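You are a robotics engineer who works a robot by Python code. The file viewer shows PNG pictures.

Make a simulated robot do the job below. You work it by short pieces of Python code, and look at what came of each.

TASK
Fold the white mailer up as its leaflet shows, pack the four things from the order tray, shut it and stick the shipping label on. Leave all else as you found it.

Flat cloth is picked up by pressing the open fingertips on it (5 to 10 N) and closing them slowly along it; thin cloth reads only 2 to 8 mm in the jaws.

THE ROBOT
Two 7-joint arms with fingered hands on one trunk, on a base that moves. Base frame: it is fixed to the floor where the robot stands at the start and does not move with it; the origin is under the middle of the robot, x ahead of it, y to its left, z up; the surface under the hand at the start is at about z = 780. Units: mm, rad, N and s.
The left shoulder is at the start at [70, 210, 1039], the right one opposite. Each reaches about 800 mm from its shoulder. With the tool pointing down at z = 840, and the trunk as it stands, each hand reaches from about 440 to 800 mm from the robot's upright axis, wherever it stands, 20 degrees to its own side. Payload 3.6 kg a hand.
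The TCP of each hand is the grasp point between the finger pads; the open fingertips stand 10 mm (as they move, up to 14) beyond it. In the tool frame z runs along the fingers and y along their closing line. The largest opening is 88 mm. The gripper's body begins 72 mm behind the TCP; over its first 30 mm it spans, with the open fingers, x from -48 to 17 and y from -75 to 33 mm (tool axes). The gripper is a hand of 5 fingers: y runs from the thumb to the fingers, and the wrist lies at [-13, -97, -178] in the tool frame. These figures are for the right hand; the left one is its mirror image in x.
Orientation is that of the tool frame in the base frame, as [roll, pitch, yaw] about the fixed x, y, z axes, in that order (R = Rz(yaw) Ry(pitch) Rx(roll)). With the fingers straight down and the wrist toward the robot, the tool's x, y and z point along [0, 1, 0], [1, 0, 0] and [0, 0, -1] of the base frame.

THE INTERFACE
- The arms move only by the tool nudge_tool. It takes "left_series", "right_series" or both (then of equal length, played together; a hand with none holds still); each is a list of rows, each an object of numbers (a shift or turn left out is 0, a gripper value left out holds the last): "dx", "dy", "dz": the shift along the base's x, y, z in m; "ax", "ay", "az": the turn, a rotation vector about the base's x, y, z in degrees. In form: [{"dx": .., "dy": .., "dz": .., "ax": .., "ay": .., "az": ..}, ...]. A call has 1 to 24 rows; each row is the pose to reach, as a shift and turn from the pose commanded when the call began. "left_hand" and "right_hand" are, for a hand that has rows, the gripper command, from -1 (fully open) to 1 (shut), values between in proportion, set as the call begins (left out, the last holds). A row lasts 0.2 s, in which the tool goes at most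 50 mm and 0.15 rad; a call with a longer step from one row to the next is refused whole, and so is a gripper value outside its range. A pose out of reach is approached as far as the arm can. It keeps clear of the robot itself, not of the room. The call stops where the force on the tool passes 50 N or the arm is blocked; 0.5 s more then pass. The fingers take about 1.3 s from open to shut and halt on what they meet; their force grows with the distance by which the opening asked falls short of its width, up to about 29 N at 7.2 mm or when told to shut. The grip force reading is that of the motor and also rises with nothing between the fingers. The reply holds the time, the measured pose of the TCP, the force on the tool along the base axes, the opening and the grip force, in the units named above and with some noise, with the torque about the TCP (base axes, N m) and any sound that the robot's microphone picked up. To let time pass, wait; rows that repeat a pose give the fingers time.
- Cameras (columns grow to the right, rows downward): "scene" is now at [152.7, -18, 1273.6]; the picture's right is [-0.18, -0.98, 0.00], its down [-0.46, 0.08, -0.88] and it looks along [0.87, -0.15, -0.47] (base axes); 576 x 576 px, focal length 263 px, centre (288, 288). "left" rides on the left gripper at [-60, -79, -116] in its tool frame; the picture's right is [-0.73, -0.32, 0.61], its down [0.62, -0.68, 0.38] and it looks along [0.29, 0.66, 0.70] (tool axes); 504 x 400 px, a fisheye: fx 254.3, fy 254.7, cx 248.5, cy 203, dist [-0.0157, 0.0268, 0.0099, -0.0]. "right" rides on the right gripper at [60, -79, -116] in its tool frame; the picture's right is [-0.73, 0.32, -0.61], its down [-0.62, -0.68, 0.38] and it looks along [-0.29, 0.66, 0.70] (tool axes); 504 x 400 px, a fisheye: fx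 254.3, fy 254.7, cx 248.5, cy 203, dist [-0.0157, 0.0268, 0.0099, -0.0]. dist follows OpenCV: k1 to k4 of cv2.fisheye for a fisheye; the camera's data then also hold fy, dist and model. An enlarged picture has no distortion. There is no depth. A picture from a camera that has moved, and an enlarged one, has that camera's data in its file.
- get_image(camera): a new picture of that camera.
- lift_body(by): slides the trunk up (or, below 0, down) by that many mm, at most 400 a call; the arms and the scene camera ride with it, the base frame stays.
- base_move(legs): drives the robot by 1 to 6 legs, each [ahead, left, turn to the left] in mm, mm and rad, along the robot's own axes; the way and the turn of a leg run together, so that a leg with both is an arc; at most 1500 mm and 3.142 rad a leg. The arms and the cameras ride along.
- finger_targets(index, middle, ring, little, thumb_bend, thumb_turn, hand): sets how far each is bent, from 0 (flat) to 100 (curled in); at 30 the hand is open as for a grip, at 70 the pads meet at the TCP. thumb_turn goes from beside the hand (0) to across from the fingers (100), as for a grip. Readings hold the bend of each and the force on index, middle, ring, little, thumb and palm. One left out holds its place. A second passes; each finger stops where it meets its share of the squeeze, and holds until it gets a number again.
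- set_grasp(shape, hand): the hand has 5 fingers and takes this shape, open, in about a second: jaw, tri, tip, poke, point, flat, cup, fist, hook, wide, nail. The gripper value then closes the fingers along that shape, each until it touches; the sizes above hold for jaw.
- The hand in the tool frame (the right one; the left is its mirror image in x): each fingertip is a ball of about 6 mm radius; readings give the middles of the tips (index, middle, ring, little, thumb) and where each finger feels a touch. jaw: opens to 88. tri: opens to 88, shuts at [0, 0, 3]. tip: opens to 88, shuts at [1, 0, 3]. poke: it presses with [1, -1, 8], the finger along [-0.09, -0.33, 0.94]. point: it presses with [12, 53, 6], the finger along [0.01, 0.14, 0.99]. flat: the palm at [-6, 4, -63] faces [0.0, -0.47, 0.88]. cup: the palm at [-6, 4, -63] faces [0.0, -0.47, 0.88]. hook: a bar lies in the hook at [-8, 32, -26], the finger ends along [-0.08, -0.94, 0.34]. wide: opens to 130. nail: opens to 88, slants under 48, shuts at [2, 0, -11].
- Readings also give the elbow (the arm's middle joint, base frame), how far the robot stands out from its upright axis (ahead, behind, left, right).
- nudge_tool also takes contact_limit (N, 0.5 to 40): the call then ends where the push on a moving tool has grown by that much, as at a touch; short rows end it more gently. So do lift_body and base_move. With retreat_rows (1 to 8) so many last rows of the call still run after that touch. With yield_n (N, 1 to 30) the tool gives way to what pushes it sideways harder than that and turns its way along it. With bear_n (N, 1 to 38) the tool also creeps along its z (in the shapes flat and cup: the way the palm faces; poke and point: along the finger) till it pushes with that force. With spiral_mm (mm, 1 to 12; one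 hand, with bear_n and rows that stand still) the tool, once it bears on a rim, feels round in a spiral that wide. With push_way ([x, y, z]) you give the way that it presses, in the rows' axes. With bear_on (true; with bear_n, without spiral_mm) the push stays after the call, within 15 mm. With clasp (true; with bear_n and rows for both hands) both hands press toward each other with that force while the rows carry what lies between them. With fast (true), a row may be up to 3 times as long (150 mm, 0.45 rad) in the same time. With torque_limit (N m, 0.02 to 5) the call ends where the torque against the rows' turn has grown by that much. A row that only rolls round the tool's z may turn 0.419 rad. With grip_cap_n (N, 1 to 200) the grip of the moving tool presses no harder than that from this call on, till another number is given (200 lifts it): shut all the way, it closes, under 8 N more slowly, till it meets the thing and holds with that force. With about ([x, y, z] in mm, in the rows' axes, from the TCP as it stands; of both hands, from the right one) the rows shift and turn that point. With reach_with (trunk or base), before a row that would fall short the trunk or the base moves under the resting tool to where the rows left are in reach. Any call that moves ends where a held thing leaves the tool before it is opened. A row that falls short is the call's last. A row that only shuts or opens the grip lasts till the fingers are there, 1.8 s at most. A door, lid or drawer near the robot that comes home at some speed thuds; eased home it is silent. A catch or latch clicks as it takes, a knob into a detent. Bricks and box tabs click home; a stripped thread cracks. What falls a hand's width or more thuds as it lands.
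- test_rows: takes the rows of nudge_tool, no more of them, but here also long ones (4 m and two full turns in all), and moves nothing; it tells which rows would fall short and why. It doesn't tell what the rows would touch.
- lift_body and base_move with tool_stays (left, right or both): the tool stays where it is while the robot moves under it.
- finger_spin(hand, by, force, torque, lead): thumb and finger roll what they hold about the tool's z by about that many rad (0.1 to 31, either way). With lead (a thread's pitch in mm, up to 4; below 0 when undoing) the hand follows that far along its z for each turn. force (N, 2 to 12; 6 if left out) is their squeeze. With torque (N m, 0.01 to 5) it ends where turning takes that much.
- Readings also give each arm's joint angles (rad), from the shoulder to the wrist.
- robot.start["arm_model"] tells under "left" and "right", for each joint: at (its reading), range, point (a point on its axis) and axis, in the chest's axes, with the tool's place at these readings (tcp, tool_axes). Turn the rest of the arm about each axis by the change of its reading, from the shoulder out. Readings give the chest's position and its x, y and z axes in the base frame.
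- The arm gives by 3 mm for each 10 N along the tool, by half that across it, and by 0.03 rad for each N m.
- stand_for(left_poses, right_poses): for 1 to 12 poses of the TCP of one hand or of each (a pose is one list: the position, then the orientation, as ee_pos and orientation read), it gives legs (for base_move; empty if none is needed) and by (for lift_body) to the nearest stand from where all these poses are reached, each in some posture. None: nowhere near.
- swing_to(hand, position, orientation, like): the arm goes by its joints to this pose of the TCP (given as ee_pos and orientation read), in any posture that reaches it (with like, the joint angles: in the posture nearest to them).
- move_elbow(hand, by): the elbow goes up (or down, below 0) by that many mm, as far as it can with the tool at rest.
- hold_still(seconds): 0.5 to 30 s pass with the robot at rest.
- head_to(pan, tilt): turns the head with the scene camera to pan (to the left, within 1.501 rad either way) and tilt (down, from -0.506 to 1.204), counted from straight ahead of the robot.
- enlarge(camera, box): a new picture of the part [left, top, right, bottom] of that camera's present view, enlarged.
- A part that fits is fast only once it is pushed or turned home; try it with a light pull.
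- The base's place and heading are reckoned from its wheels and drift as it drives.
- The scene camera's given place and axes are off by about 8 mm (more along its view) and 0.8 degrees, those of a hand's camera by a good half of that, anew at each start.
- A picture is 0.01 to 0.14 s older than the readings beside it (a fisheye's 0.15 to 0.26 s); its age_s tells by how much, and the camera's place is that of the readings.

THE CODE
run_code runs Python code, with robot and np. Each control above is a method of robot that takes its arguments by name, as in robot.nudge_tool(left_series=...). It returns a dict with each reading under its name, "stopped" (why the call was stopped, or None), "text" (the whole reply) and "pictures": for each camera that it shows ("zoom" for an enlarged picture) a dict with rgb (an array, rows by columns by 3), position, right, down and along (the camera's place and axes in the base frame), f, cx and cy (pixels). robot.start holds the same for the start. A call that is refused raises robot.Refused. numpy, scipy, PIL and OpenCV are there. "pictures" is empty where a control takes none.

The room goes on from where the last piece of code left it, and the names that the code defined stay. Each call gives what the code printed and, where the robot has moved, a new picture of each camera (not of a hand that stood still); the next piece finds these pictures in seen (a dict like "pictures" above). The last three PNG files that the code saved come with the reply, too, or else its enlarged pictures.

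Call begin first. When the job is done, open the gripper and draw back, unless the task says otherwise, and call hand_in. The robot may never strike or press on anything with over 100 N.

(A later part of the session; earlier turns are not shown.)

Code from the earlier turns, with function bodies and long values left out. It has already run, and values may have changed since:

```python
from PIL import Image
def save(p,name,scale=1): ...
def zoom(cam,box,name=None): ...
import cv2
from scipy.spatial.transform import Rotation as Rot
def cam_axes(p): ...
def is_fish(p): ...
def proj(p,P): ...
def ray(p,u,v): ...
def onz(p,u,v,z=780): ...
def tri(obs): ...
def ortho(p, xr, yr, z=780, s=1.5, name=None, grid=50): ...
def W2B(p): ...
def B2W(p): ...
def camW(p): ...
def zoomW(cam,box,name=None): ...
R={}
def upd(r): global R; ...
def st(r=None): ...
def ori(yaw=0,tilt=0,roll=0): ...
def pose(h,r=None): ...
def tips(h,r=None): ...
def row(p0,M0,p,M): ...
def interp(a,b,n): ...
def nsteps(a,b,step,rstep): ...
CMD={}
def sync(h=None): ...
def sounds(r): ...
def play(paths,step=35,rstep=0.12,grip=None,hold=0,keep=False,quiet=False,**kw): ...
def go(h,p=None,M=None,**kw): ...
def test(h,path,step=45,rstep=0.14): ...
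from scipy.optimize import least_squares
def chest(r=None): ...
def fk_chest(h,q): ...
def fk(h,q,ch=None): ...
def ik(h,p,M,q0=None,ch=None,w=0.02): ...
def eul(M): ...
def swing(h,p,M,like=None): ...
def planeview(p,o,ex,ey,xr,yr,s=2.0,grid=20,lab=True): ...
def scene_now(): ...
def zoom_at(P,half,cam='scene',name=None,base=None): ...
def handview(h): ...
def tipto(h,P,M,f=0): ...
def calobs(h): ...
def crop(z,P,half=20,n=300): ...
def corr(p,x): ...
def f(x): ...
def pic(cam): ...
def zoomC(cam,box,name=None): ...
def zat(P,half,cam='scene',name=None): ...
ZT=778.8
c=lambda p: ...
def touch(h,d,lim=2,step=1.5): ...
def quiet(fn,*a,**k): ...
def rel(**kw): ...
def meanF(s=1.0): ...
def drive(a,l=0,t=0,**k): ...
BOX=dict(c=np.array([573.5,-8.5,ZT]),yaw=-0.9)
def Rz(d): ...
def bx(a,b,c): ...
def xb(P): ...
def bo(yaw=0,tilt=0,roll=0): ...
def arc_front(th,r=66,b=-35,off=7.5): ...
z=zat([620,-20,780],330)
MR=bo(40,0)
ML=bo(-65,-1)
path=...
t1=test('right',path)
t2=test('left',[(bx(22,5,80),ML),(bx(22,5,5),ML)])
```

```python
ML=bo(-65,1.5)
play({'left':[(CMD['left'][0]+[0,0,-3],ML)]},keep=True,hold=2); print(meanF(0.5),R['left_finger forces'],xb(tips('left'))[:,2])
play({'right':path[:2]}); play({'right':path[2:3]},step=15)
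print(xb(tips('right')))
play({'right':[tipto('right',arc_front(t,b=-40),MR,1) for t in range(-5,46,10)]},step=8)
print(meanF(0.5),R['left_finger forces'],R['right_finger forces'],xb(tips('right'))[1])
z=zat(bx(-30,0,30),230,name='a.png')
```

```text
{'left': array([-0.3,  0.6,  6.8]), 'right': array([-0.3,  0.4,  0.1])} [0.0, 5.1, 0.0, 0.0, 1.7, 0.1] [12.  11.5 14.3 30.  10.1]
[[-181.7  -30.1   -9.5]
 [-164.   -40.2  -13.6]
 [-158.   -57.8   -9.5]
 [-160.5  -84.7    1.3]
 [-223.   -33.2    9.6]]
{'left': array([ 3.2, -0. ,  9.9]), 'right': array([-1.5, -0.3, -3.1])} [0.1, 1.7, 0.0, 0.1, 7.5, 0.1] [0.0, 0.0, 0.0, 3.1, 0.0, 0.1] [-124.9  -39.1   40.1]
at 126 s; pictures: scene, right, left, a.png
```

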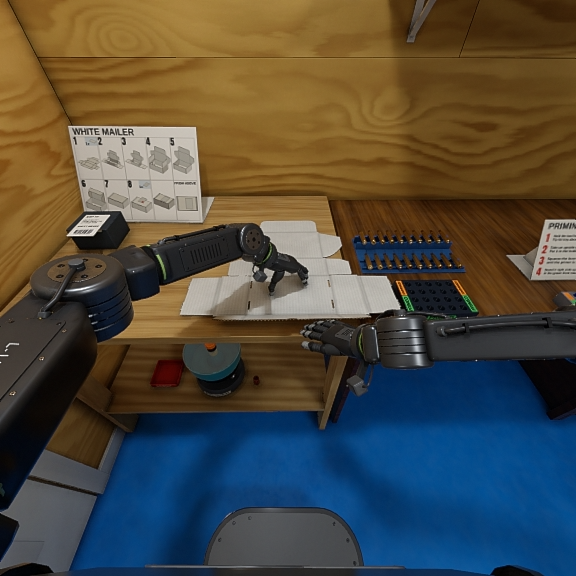

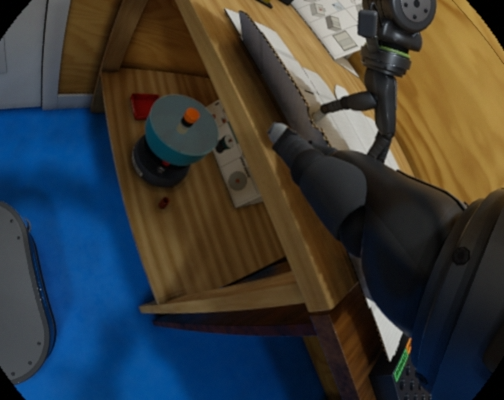

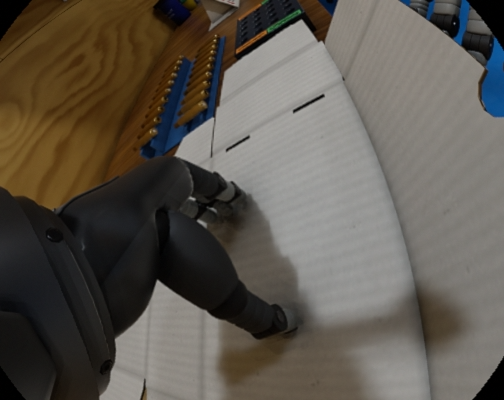

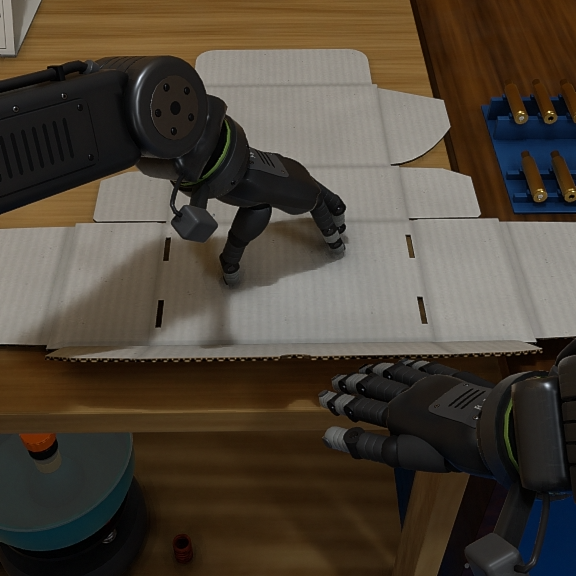

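```python
ANG=dict(F=0,B=0,lid=0,tuck=0,FL=0,FR=0,BL=0,BR=0,dL=0,dR=0,SL=0,SR=0,IL=0,IR=0)
def hinge(fr,o,d,ang):
    # fr=(origin,ex,ey,n) parent frame; o: hinge point in the parent (2d); d: outward direction (2d). child: x outward, y along the hinge
    O,ex,ey,n=fr; out=d[0]*ex+d[1]*ey; al=np.cross(n,out); t=np.radians(ang)
    return (O+o[0]*ex+o[1]*ey, out*np.cos(t)+n*np.sin(t), al, n*np.cos(t)-out*np.sin(t))
def frames(A=None):
    A={**ANG,**(A or {})}; Z=Rz(BOX['yaw']); F={}
    F['base']=(bx(0,0,1.5),Z[:,0],Z[:,1],Z[:,2])
    F['F']=hinge(F['base'],(-72.7,0),(-1,0),A['F']); F['B']=hinge(F['base'],(72.7,0),(1,0),A['B'])
    F['FL']=hinge(F['F'],(0,-109.5),(0,-1),A['FL']); F['FR']=hinge(F['F'],(0,109.5),(0,1),A['FR'])
    F['BL']=hinge(F['B'],(0,109.5),(0,1),A['BL']); F['BR']=hinge(F['B'],(0,-109.5),(0,-1),A['BR'])
    F['lid']=hinge(F['B'],(78,0),(1,0),A['lid']); F['tuck']=hinge(F['lid'],(141.5,0),(1,0),A['tuck'])
    F['dL']=hinge(F['lid'],(0,102),(0,1),A['dL']); F['dR']=hinge(F['lid'],(0,-102),(0,-1),A['dR'])
    for s,sg in(('L',1),('R',-1)):
        F['S'+s]=hinge(F['base'],(0,sg*112.5),(0,sg),A['S'+s])
        F['P'+s]=hinge(F['S'+s],(79,0),(1,0),A['I'+s]/2); F['I'+s]=hinge(F['P'+s],(7,0),(1,0),A['I'+s]/2)
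    return F
cf=[(0,3),(66,3),(66,58),(44,73),(0,75)]; df=[(0,3),(15,5),(30,12),(45,25),(58,43),(70,63),(70,110),(0,135)]
neg=lambda L:[(x,-y) for x,y in L]
POLY={'base':[(-72.7,-111),(72.7,-111),(72.7,111),(-72.7,111)],'F':[(0,-110.5),(78,-110.5),(78,-11),(67,0),(78,11),(78,110.5),(0,110.5)],'B':[(0,-110.5),(78,-110.5),(78,110.5),(0,110.5)],
'FL':cf,'FR':neg(cf),'BL':neg(cf),'BR':cf,'lid':[(0,-103),(141.5,-103),(141.5,103),(0,103)],'tuck':[(0,-98),(55,-98),(67,-92),(72,-80),(72,80),(67,92),(55,98),(0,98)],'dL':neg(df),'dR':df}
for s in'LR':
    POLY['S'+s]=[(0,-73.5),(79,-73.5),(79,73.5),(0,73.5)]; POLY['P'+s]=[(0,-69),(7,-69),(7,69),(0,69)]; POLY['I'+s]=[(0,-69),(76,-66),(76,66),(0,69)]
def pp(k,x,y,n=0,A=None):
    O,ex,ey,nn=frames(A)[k]; return O+x*ex+y*ey+n*nn
def overlay(p,A=None,name=None,keys=None,scale=1.5,gamma=0.8):
    im=cv2.resize(p['rgb'],None,fx=scale,fy=scale,interpolation=cv2.INTER_CUBIC); im=np.clip(255*(im/255.)**gamma,0,255).astype(np.uint8); F=frames(A)
    for k in (keys or POLY):
        O,ex,ey,n=F[k]; L=np.array(POLY[k]+POLY[k][:1],float); L=np.vstack([np.linspace(a,b,6) for a,b in zip(L[:-1],L[1:])])
        uv=(proj(p,O+L[:,:1]*ex+L[:,1:]*ey)+0.5)*scale-0.5
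        cv2.polylines(im,[np.round(uv*16).astype(np.int32)],False,(255,0,0),1,cv2.LINE_AA,4)
    if name: Image.fromarray(im).save(name)
    return im
def fitang(p,obs,keys,fitbox=False,scale=1.0,set_=True):
    # obs: [(panel,x,y,u,v[,pic])]
    c0=BOX['c'].copy(); y0=BOX['yaw']
    def f(x):
        if fitbox: BOX['c']=c0+[x[-3],x[-2],0]; BOX['yaw']=y0+x[-1]
        A=dict(zip(keys,x)); res=[]
        for o in obs:
            q=o[5] if len(o)>5 else p; P=pp(o[0],o[1],o[2],0,A); res+=list((proj(q,P)-np.array(o[3:5])/scale)*np.linalg.norm(P-q['position'])/q['f'])
        return np.r_[res,1e-3*(x[:len(keys)]-x0[:len(keys)])]
    x0=np.array([ANG[k] for k in keys]+([0,0,0] if fitbox else []),float)
    s=least_squares(f,x0); f(s.x)
    if set_: ANG.update({k:round(float(v),1) for k,v in zip(keys,s.x)})
    print(dict(zip(keys,np.round(s.x,1).tolist())),BOX,'res',s.fun[:2*len(obs)])
fitang(z,[('F',78,110.5,476,354),('F',78,-110.5,117,359)],['F'])
MR=bo(30,0)
play({'right':[tipto('right',arc_front(t,b=-40,r=62),MR,1) for t in range(55,101,15)]},step=8)
print(meanF(0.5),R['left_finger forces'],R['right_finger forces'],xb(tips('right'))[1])
z1=zat(bx(-30,0,30),230); overlay(z1,dict(F=100),'a.png')
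play({'right':[tipto('right',arc_front(t,b=-40,r=62),MR,1) for t in (85,70,55,40)]},step=8)
print(meanF(1.0),R['left_finger forces'],R['right_finger forces'],xb(tips('right'))[1])
z2=zat(bx(-30,0,30),230); overlay(z2,dict(F=70),'b.png')
```

```text
{'F': 52.0} {'c': array([573.5,  -9.3, 778.8]), 'yaw': -0.9} res [-20.5   4.7   6.9  -4.4]
{'left': array([1.9, 0.8, 6.8]), 'right': array([-2.8, -1.1, -1.5])} [0.0, 3.6, 0.1, 0.0, 3.2, 0.0] [0.0, 0.0, 3.6, 0.1, 0.0, 0.0] [-71.1 -42.   63.3]
{'left': array([-0.2,  0.5,  6.7]), 'right': array([-0. ,  0.1,  0.2])} [0.0, 5.1, 0.0, 0.0, 1.6, 0.1] [0.1, 0.0, 0.0, 0.0, 0.1, 0.0] [-124.9  -37.1   37.9]
at 137 s; pictures: scene, right, a.png, b.png
```

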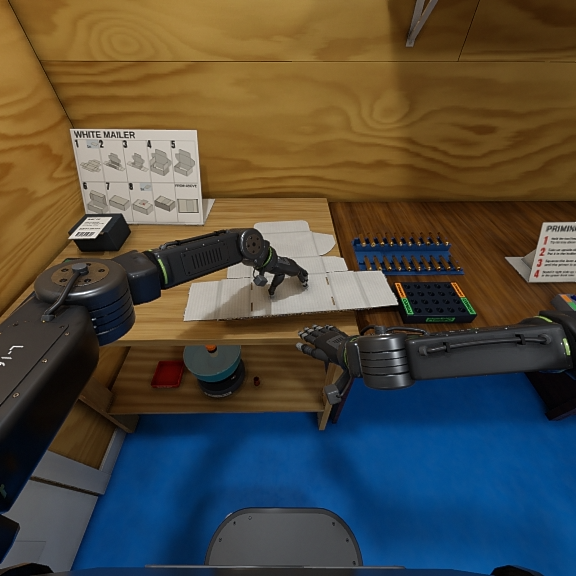

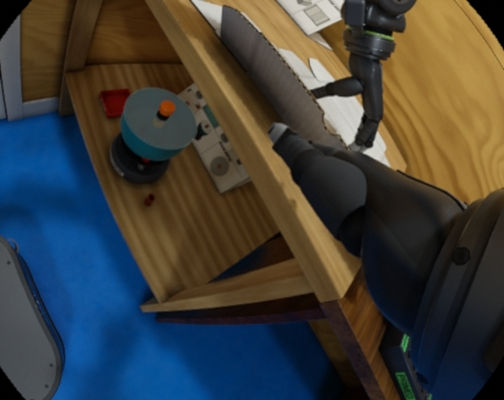

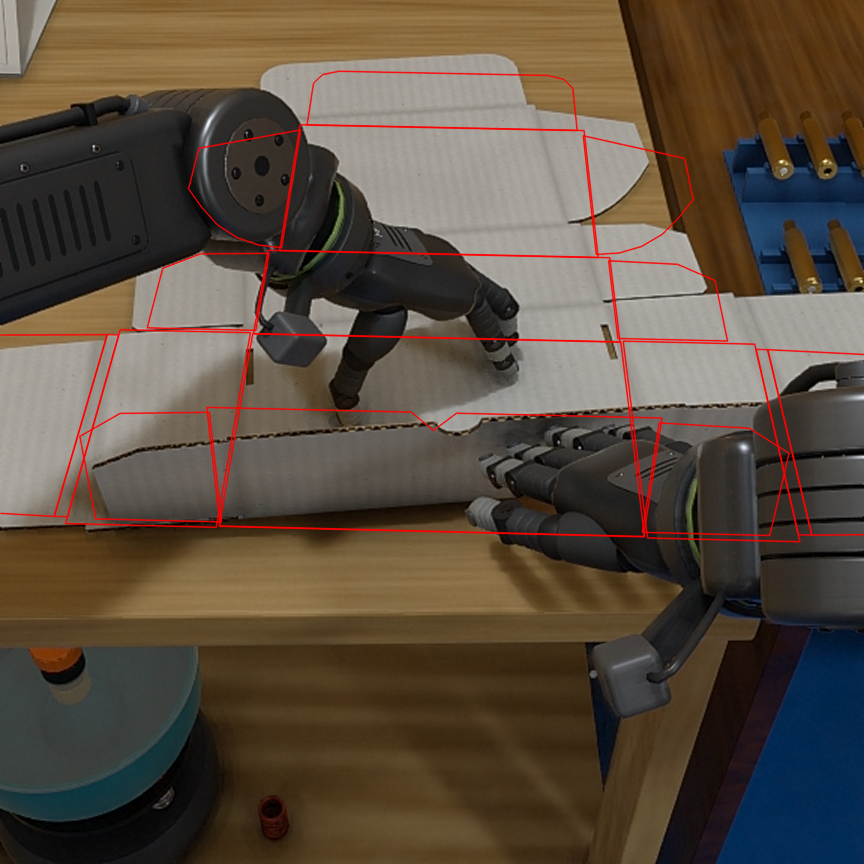

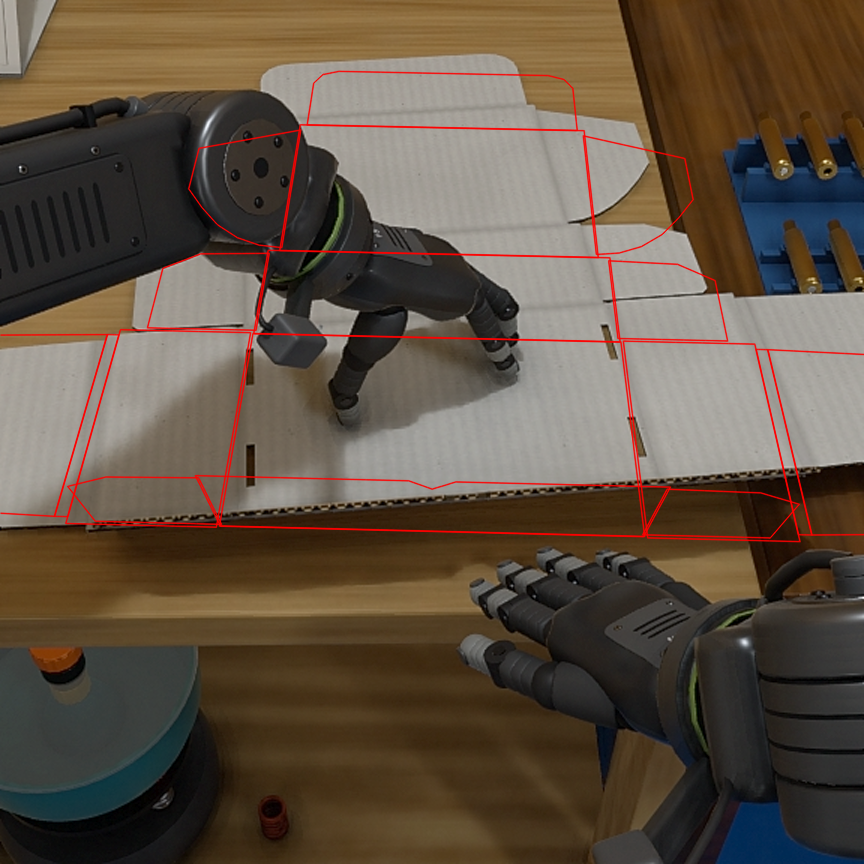

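```python
SL_=lambda u,v,i:('base',(-38,38,-38,38)[i],(107.2,107.2,-107.2,-107.2)[i],u,v)   # FL, BL, FR, BR slots
fitang(z2,[SL_(251,465,0),SL_(249,367,1),SL_(637,437,2),SL_(609,341,3),('lid',141.5,-103,535,105)],[],fitbox=True,scale=1.5)
fitang(z1,[('F',67,0,458,433),('FL',66,58,92,467)],['F','FL'],scale=1.5)
overlay(z1,None,'a.png')
fitang(z2,[('F',70,0,447,502),('FL',66,58,87,528),('FR',66,-58,820,468)],['F','FL','FR'],scale=1.5)
overlay(z2,None,'b.png')
zl=zat(bx(-73,-40,30),160,'left'); overlay(zl,None,'c.png')
```

```text
{} {'c': array([593.7, -12.1, 778.8]), 'yaw': np.float64(6.218174330796242)} res [ 0.  -0.3  0.9 -0.6 -0.3  0.1  0.   1.1 -0.6 -0. ]
{'F': 80.6, 'FL': 0.2} {'c': array([593.7, -12.1, 778.8]), 'yaw': np.float64(6.218174330796242)} res [ 0.5 -0.1  3.4  0.2]
{'F': 51.1, 'FL': -0.1, 'FR': 2.4} {'c': array([593.7, -12.1, 778.8]), 'yaw': np.float64(6.218174330796242)} res [ 9.5 -0.8  6.  -0.3 -3.4  0.5]
at 139 s; pictures: a.png, b.png, c.png
```

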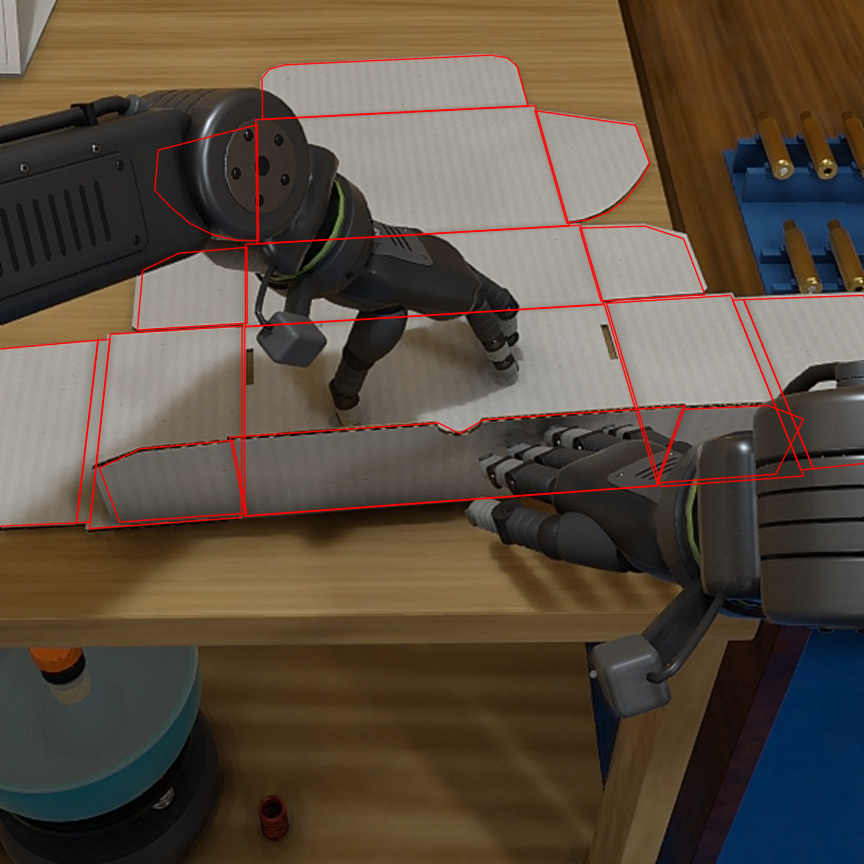

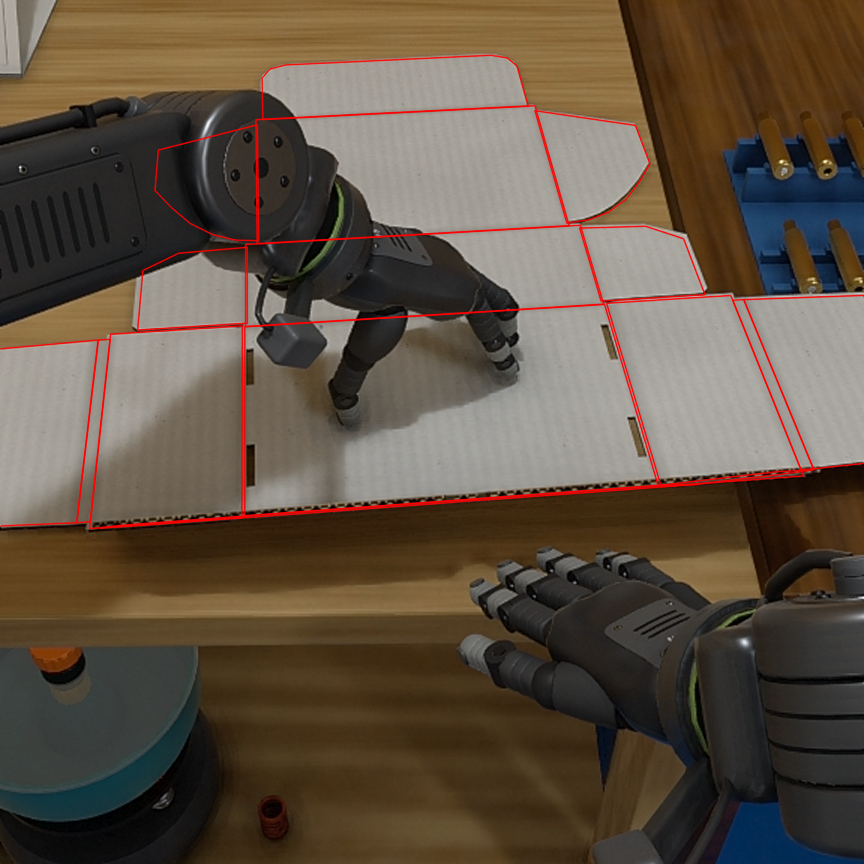

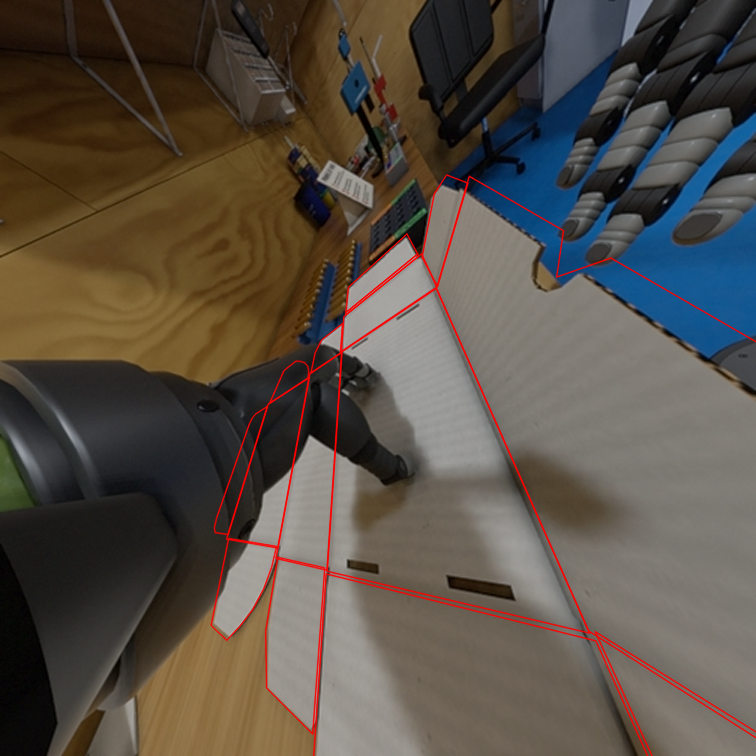

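```python
BOX['yaw']=float(BOX['yaw'])
p,M=CMD['left']; 
play({'left':[(p+[0,0,-4],ori(-65.9,2.0))]},keep=True,hold=2); print(meanF(0.5),R['left_finger forces'],xb(tips('left')))
MR=bo(15,0)
path=[tipto('right',arc_front(t,b=-5,r=58),MR,1) for t in range(40,121,10)]
print(test('right',path)[:200])
play({'right':path[:1]},step=20)
play({'right':path[1:7]},step=8)
print(meanF(0.5),R['left_finger forces'],R['right_finger forces'],xb(tips('right'))[1])
z1=zat(bx(-10,0,30),200); overlay(z1,dict(F=100),'a.png')
```

```text
left off by 7.7 mm 0.5 deg
{'left': array([ 1.5, -1.7, 15.9]), 'right': array([-0.1,  0.2,  0.1])} [0.0, 5.0, 0.1, 0.0, 11.2, 0.0] [[ 13.6 -41.4  12.3]
 [ 27.2 -37.5  10.9]
 [ 40.6 -34.5  14.5]
 [ 52.5 -28.3  30.2]
 [-12.2  50.4  10. ]]
every row is in reach
right fingertips at the last pose, as now bent (base frame): [[490.0, -205.0, 837.0], [498.0, -224.0, 834.0], [491.0, -242.0, 838.0], [472.0, -261.0, 848.0], [457.0, -180.0, 856.
{'left': array([ 1.5,  0.2, 15.2]), 'right': array([-3.4, -0.6, -0.2])} [0.0, 5.4, 0.0, 0.1, 10.0, 0.1] [0.0, 3.1, 0.0, 0.0, 0.1, 0.1] [-69.4  -4.4  61.6]
at 148 s; pictures: scene, right, a.png
```

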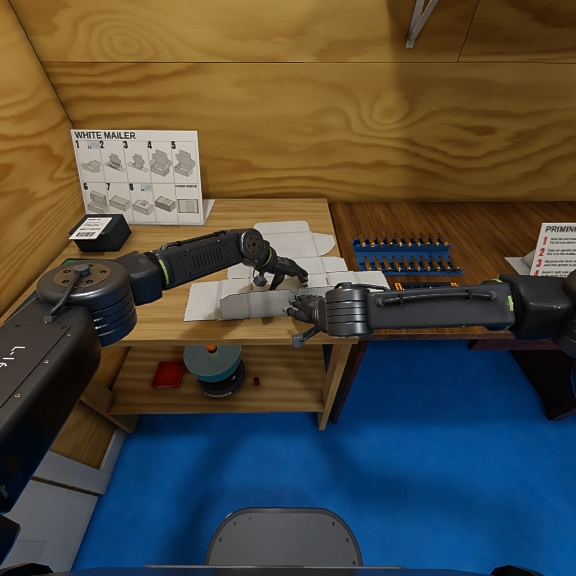

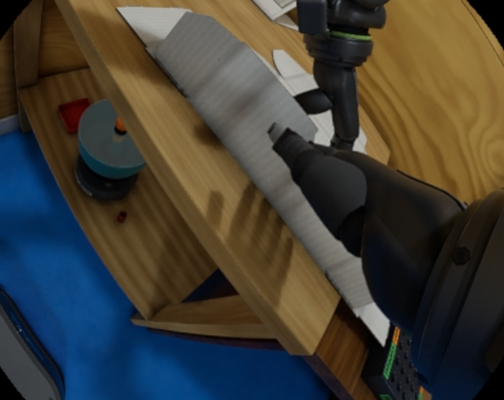

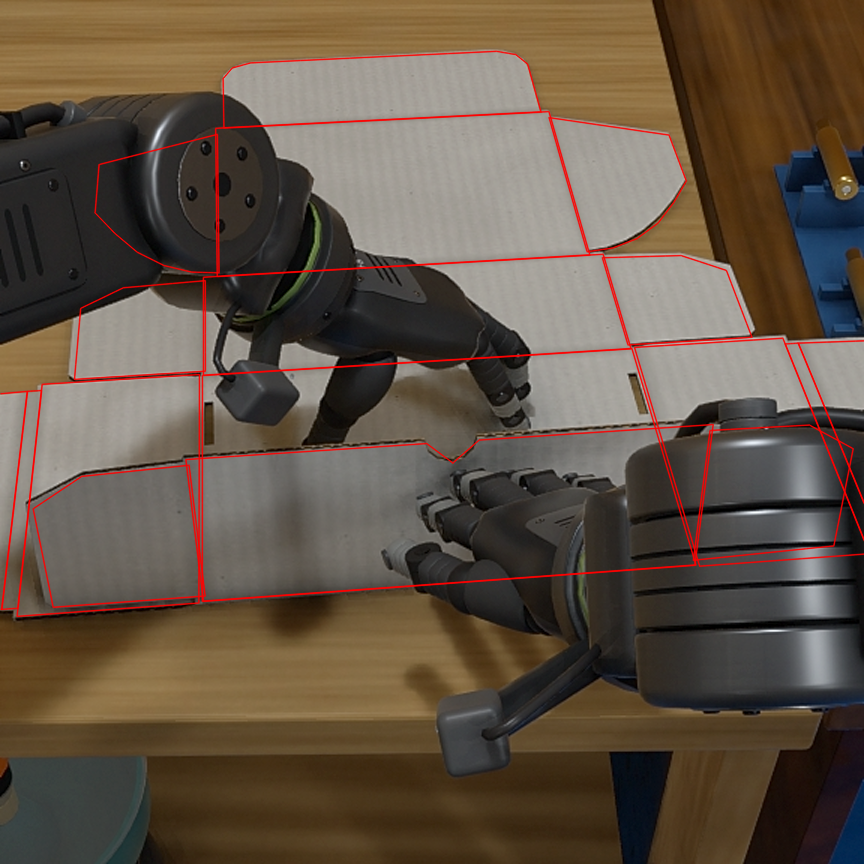

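```python
play({'right':[tipto('right',arc_front(t,b=-5,r=58),MR,1) for t in (110,119)]},step=6,hold=2)
print(meanF(0.5),R['left_finger forces'],R['right_finger forces'],xb(tips('right'))[1])
z1=zat(bx(-10,0,30),200); overlay(z1,dict(F=119),'a.png')
play({'right':[tipto('right',arc_front(t,b=-5,r=58),MR,1) for t in (100,80,65)]},step=8)
play({'right':[tipto('right',bx(-130,-150,100),bo(30,0),1)]})
meanF(1.0)
z2=zat(bx(-10,0,30),200); overlay(z2,dict(F=90),'b.png')
```

```text
{'left': array([ 2.6, -1.2, 14.6]), 'right': array([-3.5, -0. ,  0.8])} [0.0, 4.4, 0.1, 0.0, 10.8, 0.0] [0.0, 3.1, 0.0, 0.0, 0.1, 0.1] [-52.8  -5.3  53.1]
at 159 s; pictures: scene, right, a.png, b.png
```

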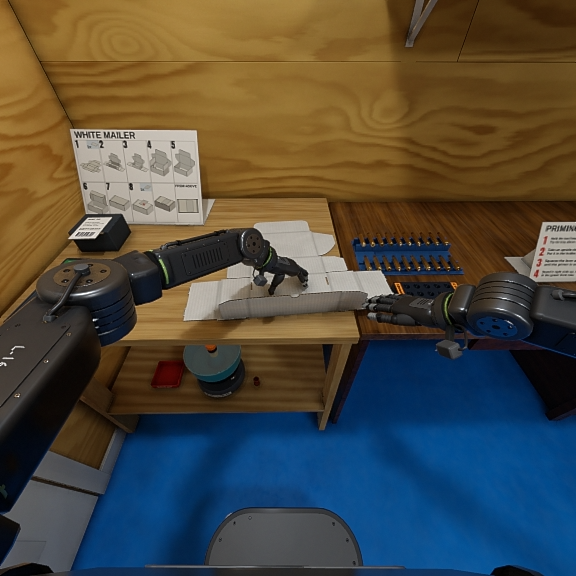

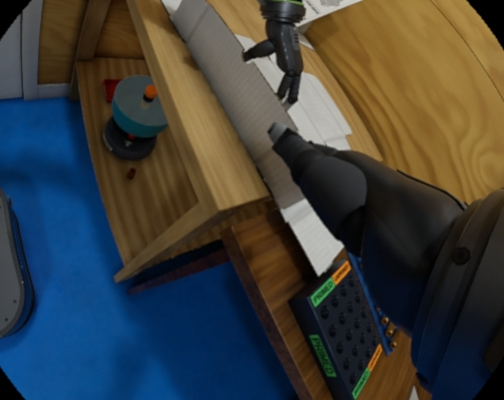

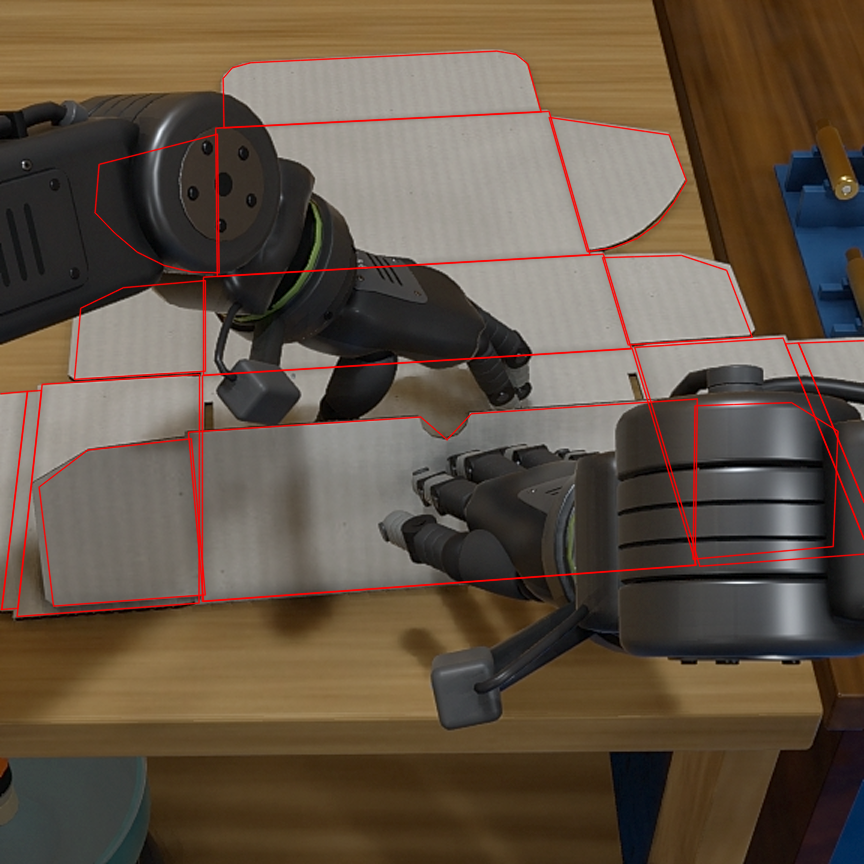

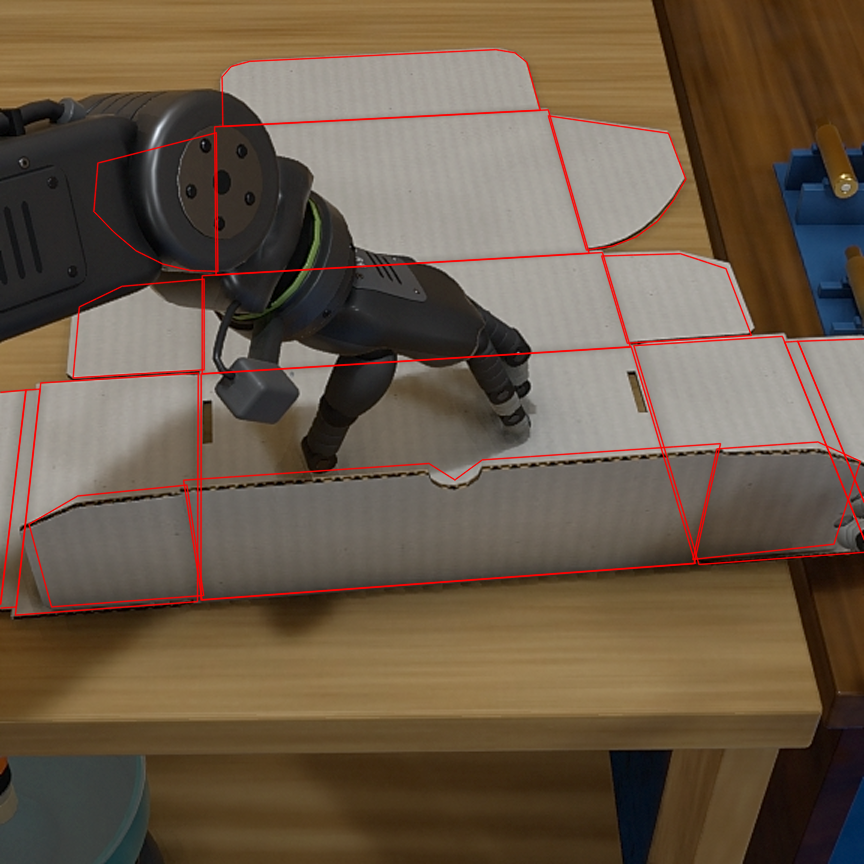

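```python
play({'right':[tipto('right',bx(-130,-20,70),MR,1),tipto('right',arc_front(80,b=-5,r=58),MR,1)]})
play({'right':[tipto('right',arc_front(t,b=-5,r=58),MR,1) for t in (100,112,123)]},step=7,hold=2)
print(xb(tips('right'))[1],R['right_finger forces'])
play({'right':[tipto('right',arc_front(t,b=-5,r=58),MR,1) for t in (100,80,65)]},step=8)
play({'right':[tipto('right',bx(-130,-100,130),bo(20,0),1),tipto('right',[600,-250,950],ori(20,0),1)]})
play({'left':[(CMD['left'][0]+[0,0,130],CMD['left'][1]),([560,240,950],ori(-20,0))]},keep=True)
upd(robot.set_grasp(shape='point',hand='right')); upd(robot.set_grasp(shape='point',hand='left'))
drive(100)
z2=zat(bx(30,0,30),290); ANG.update(F=90,FL=0,FR=0); overlay(z2,None,'a.png')
```

```text
[-47.   -3.8  58.7] [0.0, 2.3, 0.0, 0.1, 0.0, 0.1]
  right off by 6.8 mm 2.4 deg
  right off by 5.2 mm 2.6 deg
base W [67.9 -1.1] 0.458366236104659 None
at 178 s; pictures: scene, right, left, a.png
```

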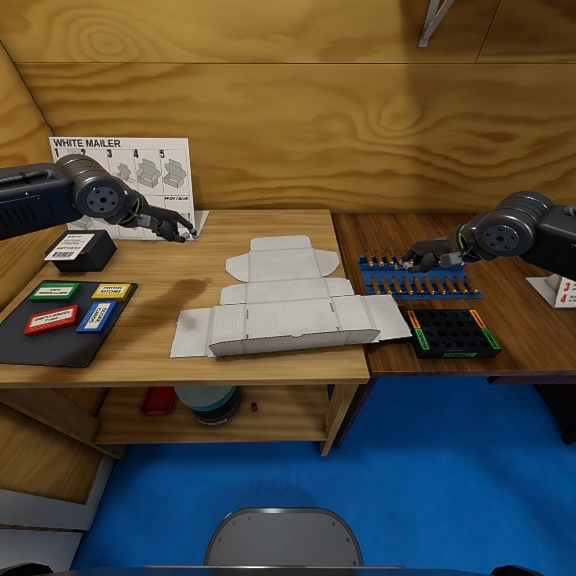

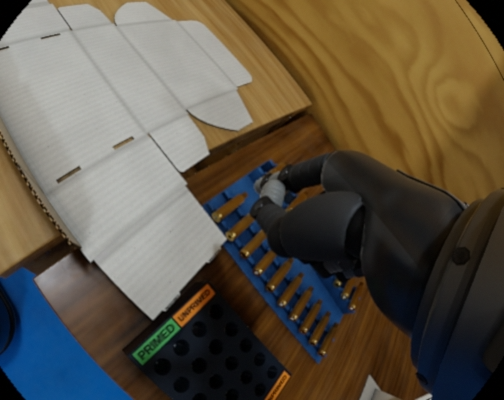

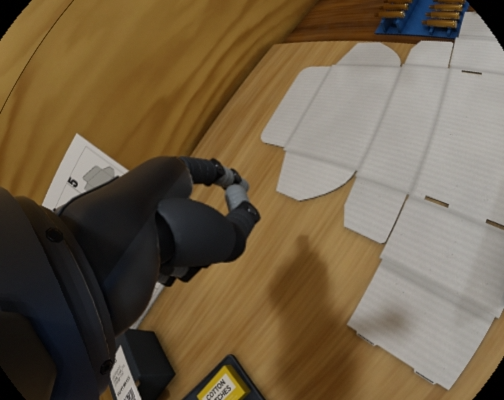

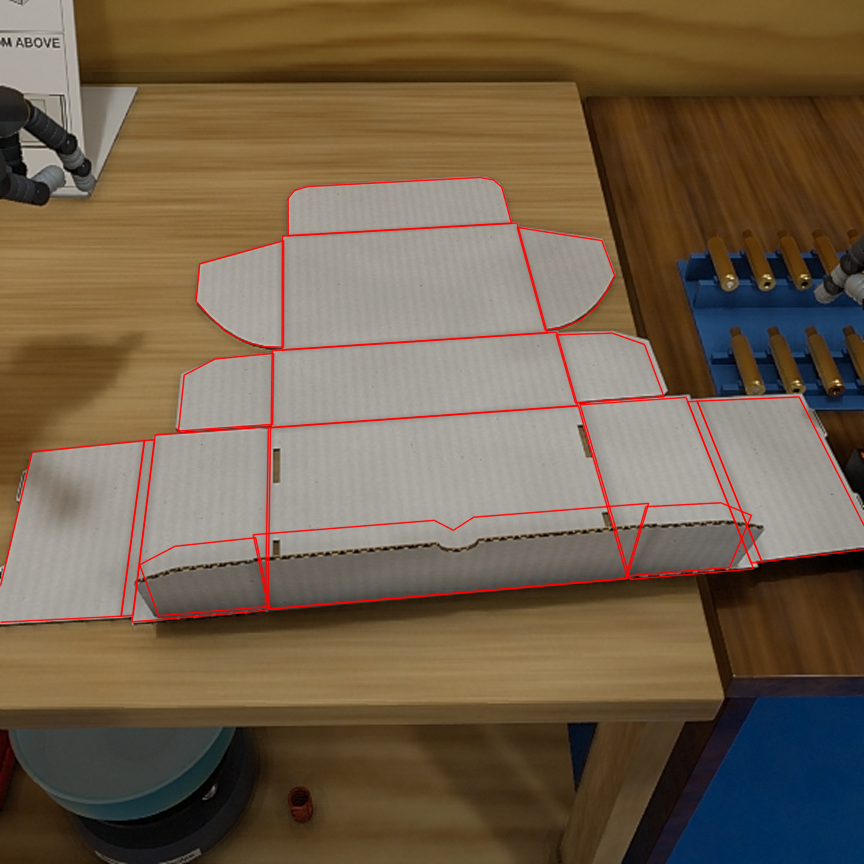

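```python
fitang(z2,[('F',67,0,458,549)],['F'],scale=1.5)
meanF(20)
z3=zat(bx(30,0,30),290); overlay(z3,None,'a.png'); print(R['clock'])
meanF(30)
z3=zat(bx(30,0,30),290); overlay(z3,None,'b.png'); print(R['clock'])
```

```text
{'F': 79.3} {'c': array([593.7, -12.1, 778.8]), 'yaw': 6.218174330796242} res [-1.5  0.2]
198.0
228.0
at 228 s; pictures: scene, a.png, b.png
```

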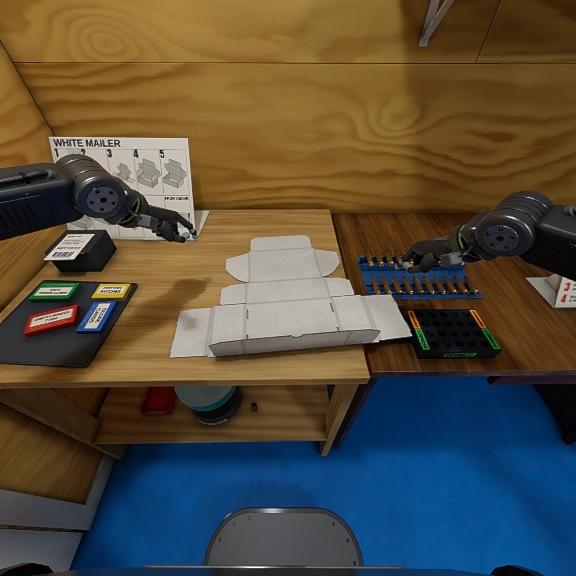

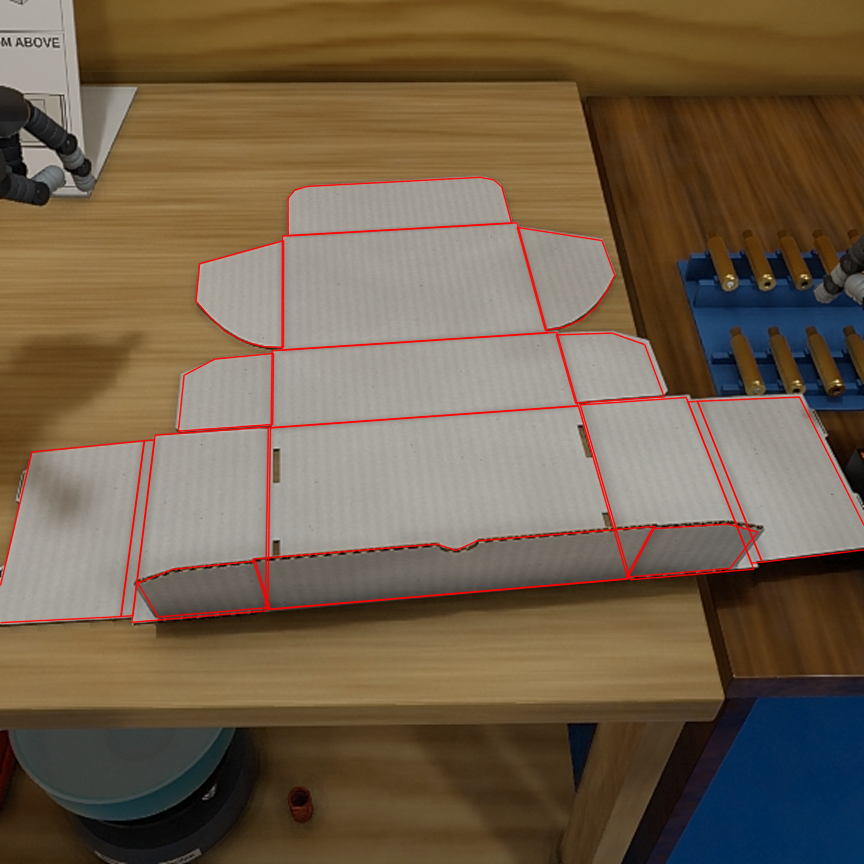

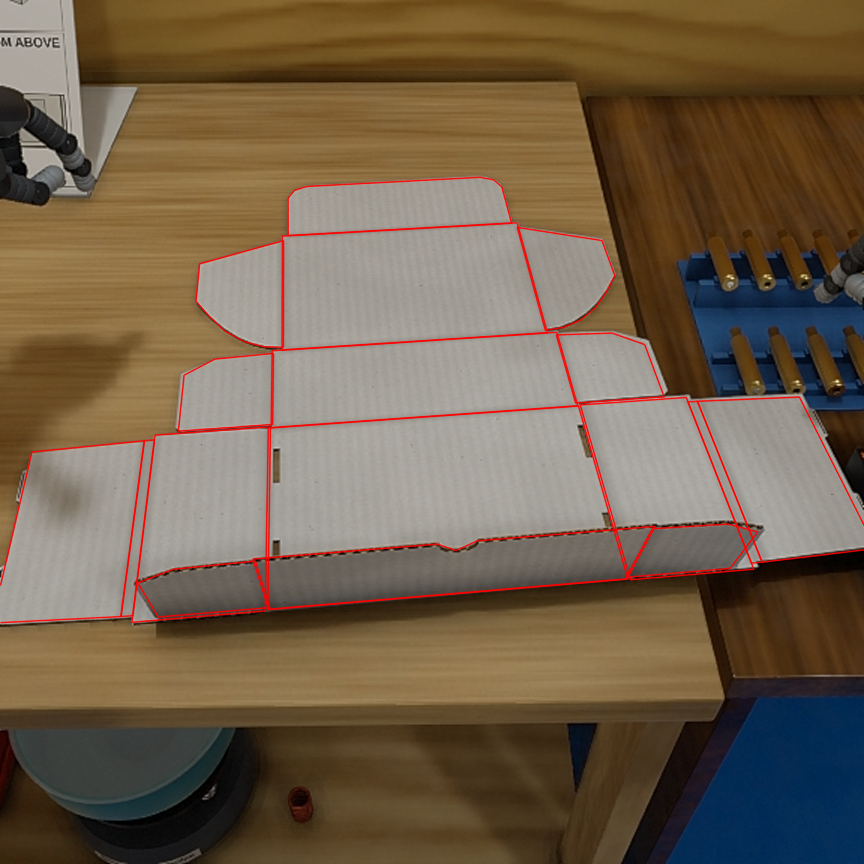

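```python
def hold_base(h,a,b,yaw,F=14,high=140,tilt=1.5,pre=True):
    M=bo(yaw,tilt)
    if pre: play({h:[(bx(a,b,high),M)]})
    play({h:[(bx(a,b,20),M)]},step=25)
    quiet(touch,h,[0,0,-16],3)
    for i in range(4):
        f=meanF(0.5)[h][2]
        if f>F-2: break
        rel(**{h:[0,0,-min(5,(F-f)/2.0)]},quiet=True)
    print('hold',h,meanF(0.5)[h],R[h+'_finger forces'],xb(tips(h))[[0,1,4]].round(0).tolist())
def lift(h,dz=120):
    play({h:[(CMD[h][0]+[0,0,dz],CMD[h][1])]},keep=True)
def shape(h,s,g=None):
    upd(robot.set_grasp(shape=s,hand=h)); upd(robot.hold_still(seconds=0.6))
shape('left','jaw'); print(R['left_grip_width'])
hold_base('left',48,0,-80)
MR=bo(35,10)
path=[tipto('right',bx(-60,-130,150),MR),tipto('right',bx(-112,-22,110),MR),tipto('right',bx(-105,-22,62),MR)]+[tipto('right',arc_front(t,b=-22,r=62),MR) for t in (80,95,110,120,130,137)]
print(test('right',path)[:250])
```

```text
81.4
hold left [-2.3  0.6 13.6] [0.0, 8.4, 0.0, 0.0, 5.2, 0.0] [[51.0, -48.0, 10.0], [65.0, -47.0, 11.0], [39.0, 51.0, 9.0]]
every row is in reach
right fingertips at the last pose, as now bent (base frame): [[510.0, -244.0, 829.0], [457.0, -283.0, 868.0], [458.0, -296.0, 873.0], [461.0, -305.0, 876.0], [483.0, -249.0, 849.0]]
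at 240 s; pictures: scene, left
```

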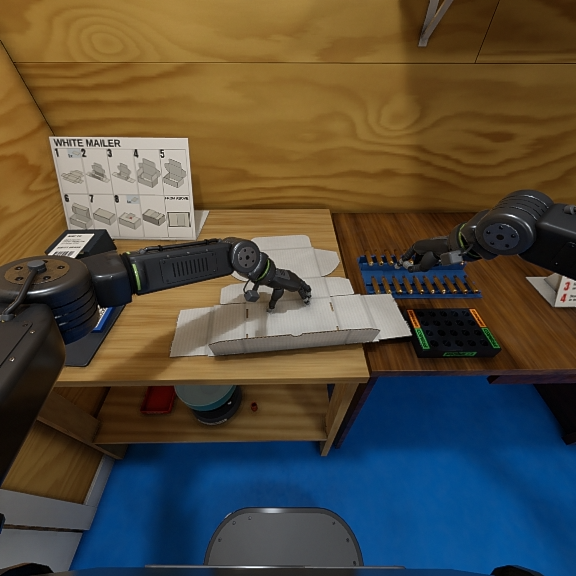

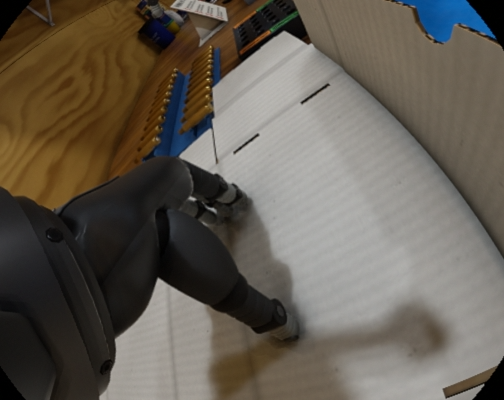

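```python
play({'right':path[:3]})
play({'right':path[3:]},step=8,hold=2)
print(meanF(0.5),xb(tips('right'))[0],R['right_finger forces'])
z1=zat(bx(-10,0,30),200); overlay(z1,dict(F=137),'a.png')
play({'right':[tipto('right',arc_front(t,b=-22,r=62),MR) for t in (120,100,80)]+path[2:3]},step=10)
zz=[]
for dt in (0.5,3,6):
    meanF(dt); zz.append(overlay(zat(bx(-70,60,60),80),dict(F=90),scale=0.8)); print(R['clock'])
Image.fromarray(np.hstack(zz)).save('b.png')
```

```text
right off by 52.5 mm 0.3 deg
{'left': array([ 1.2,  0.1, 13. ]), 'right': array([-5.4, -1.7,  2.8])} [-32.1 -16.9  53.2] [5.5, 0.1, 0.0, 0.0, 0.0, 0.0]
250.7
254.0
260.3
at 261 s; pictures: scene, right, left, a.png, b.png
```

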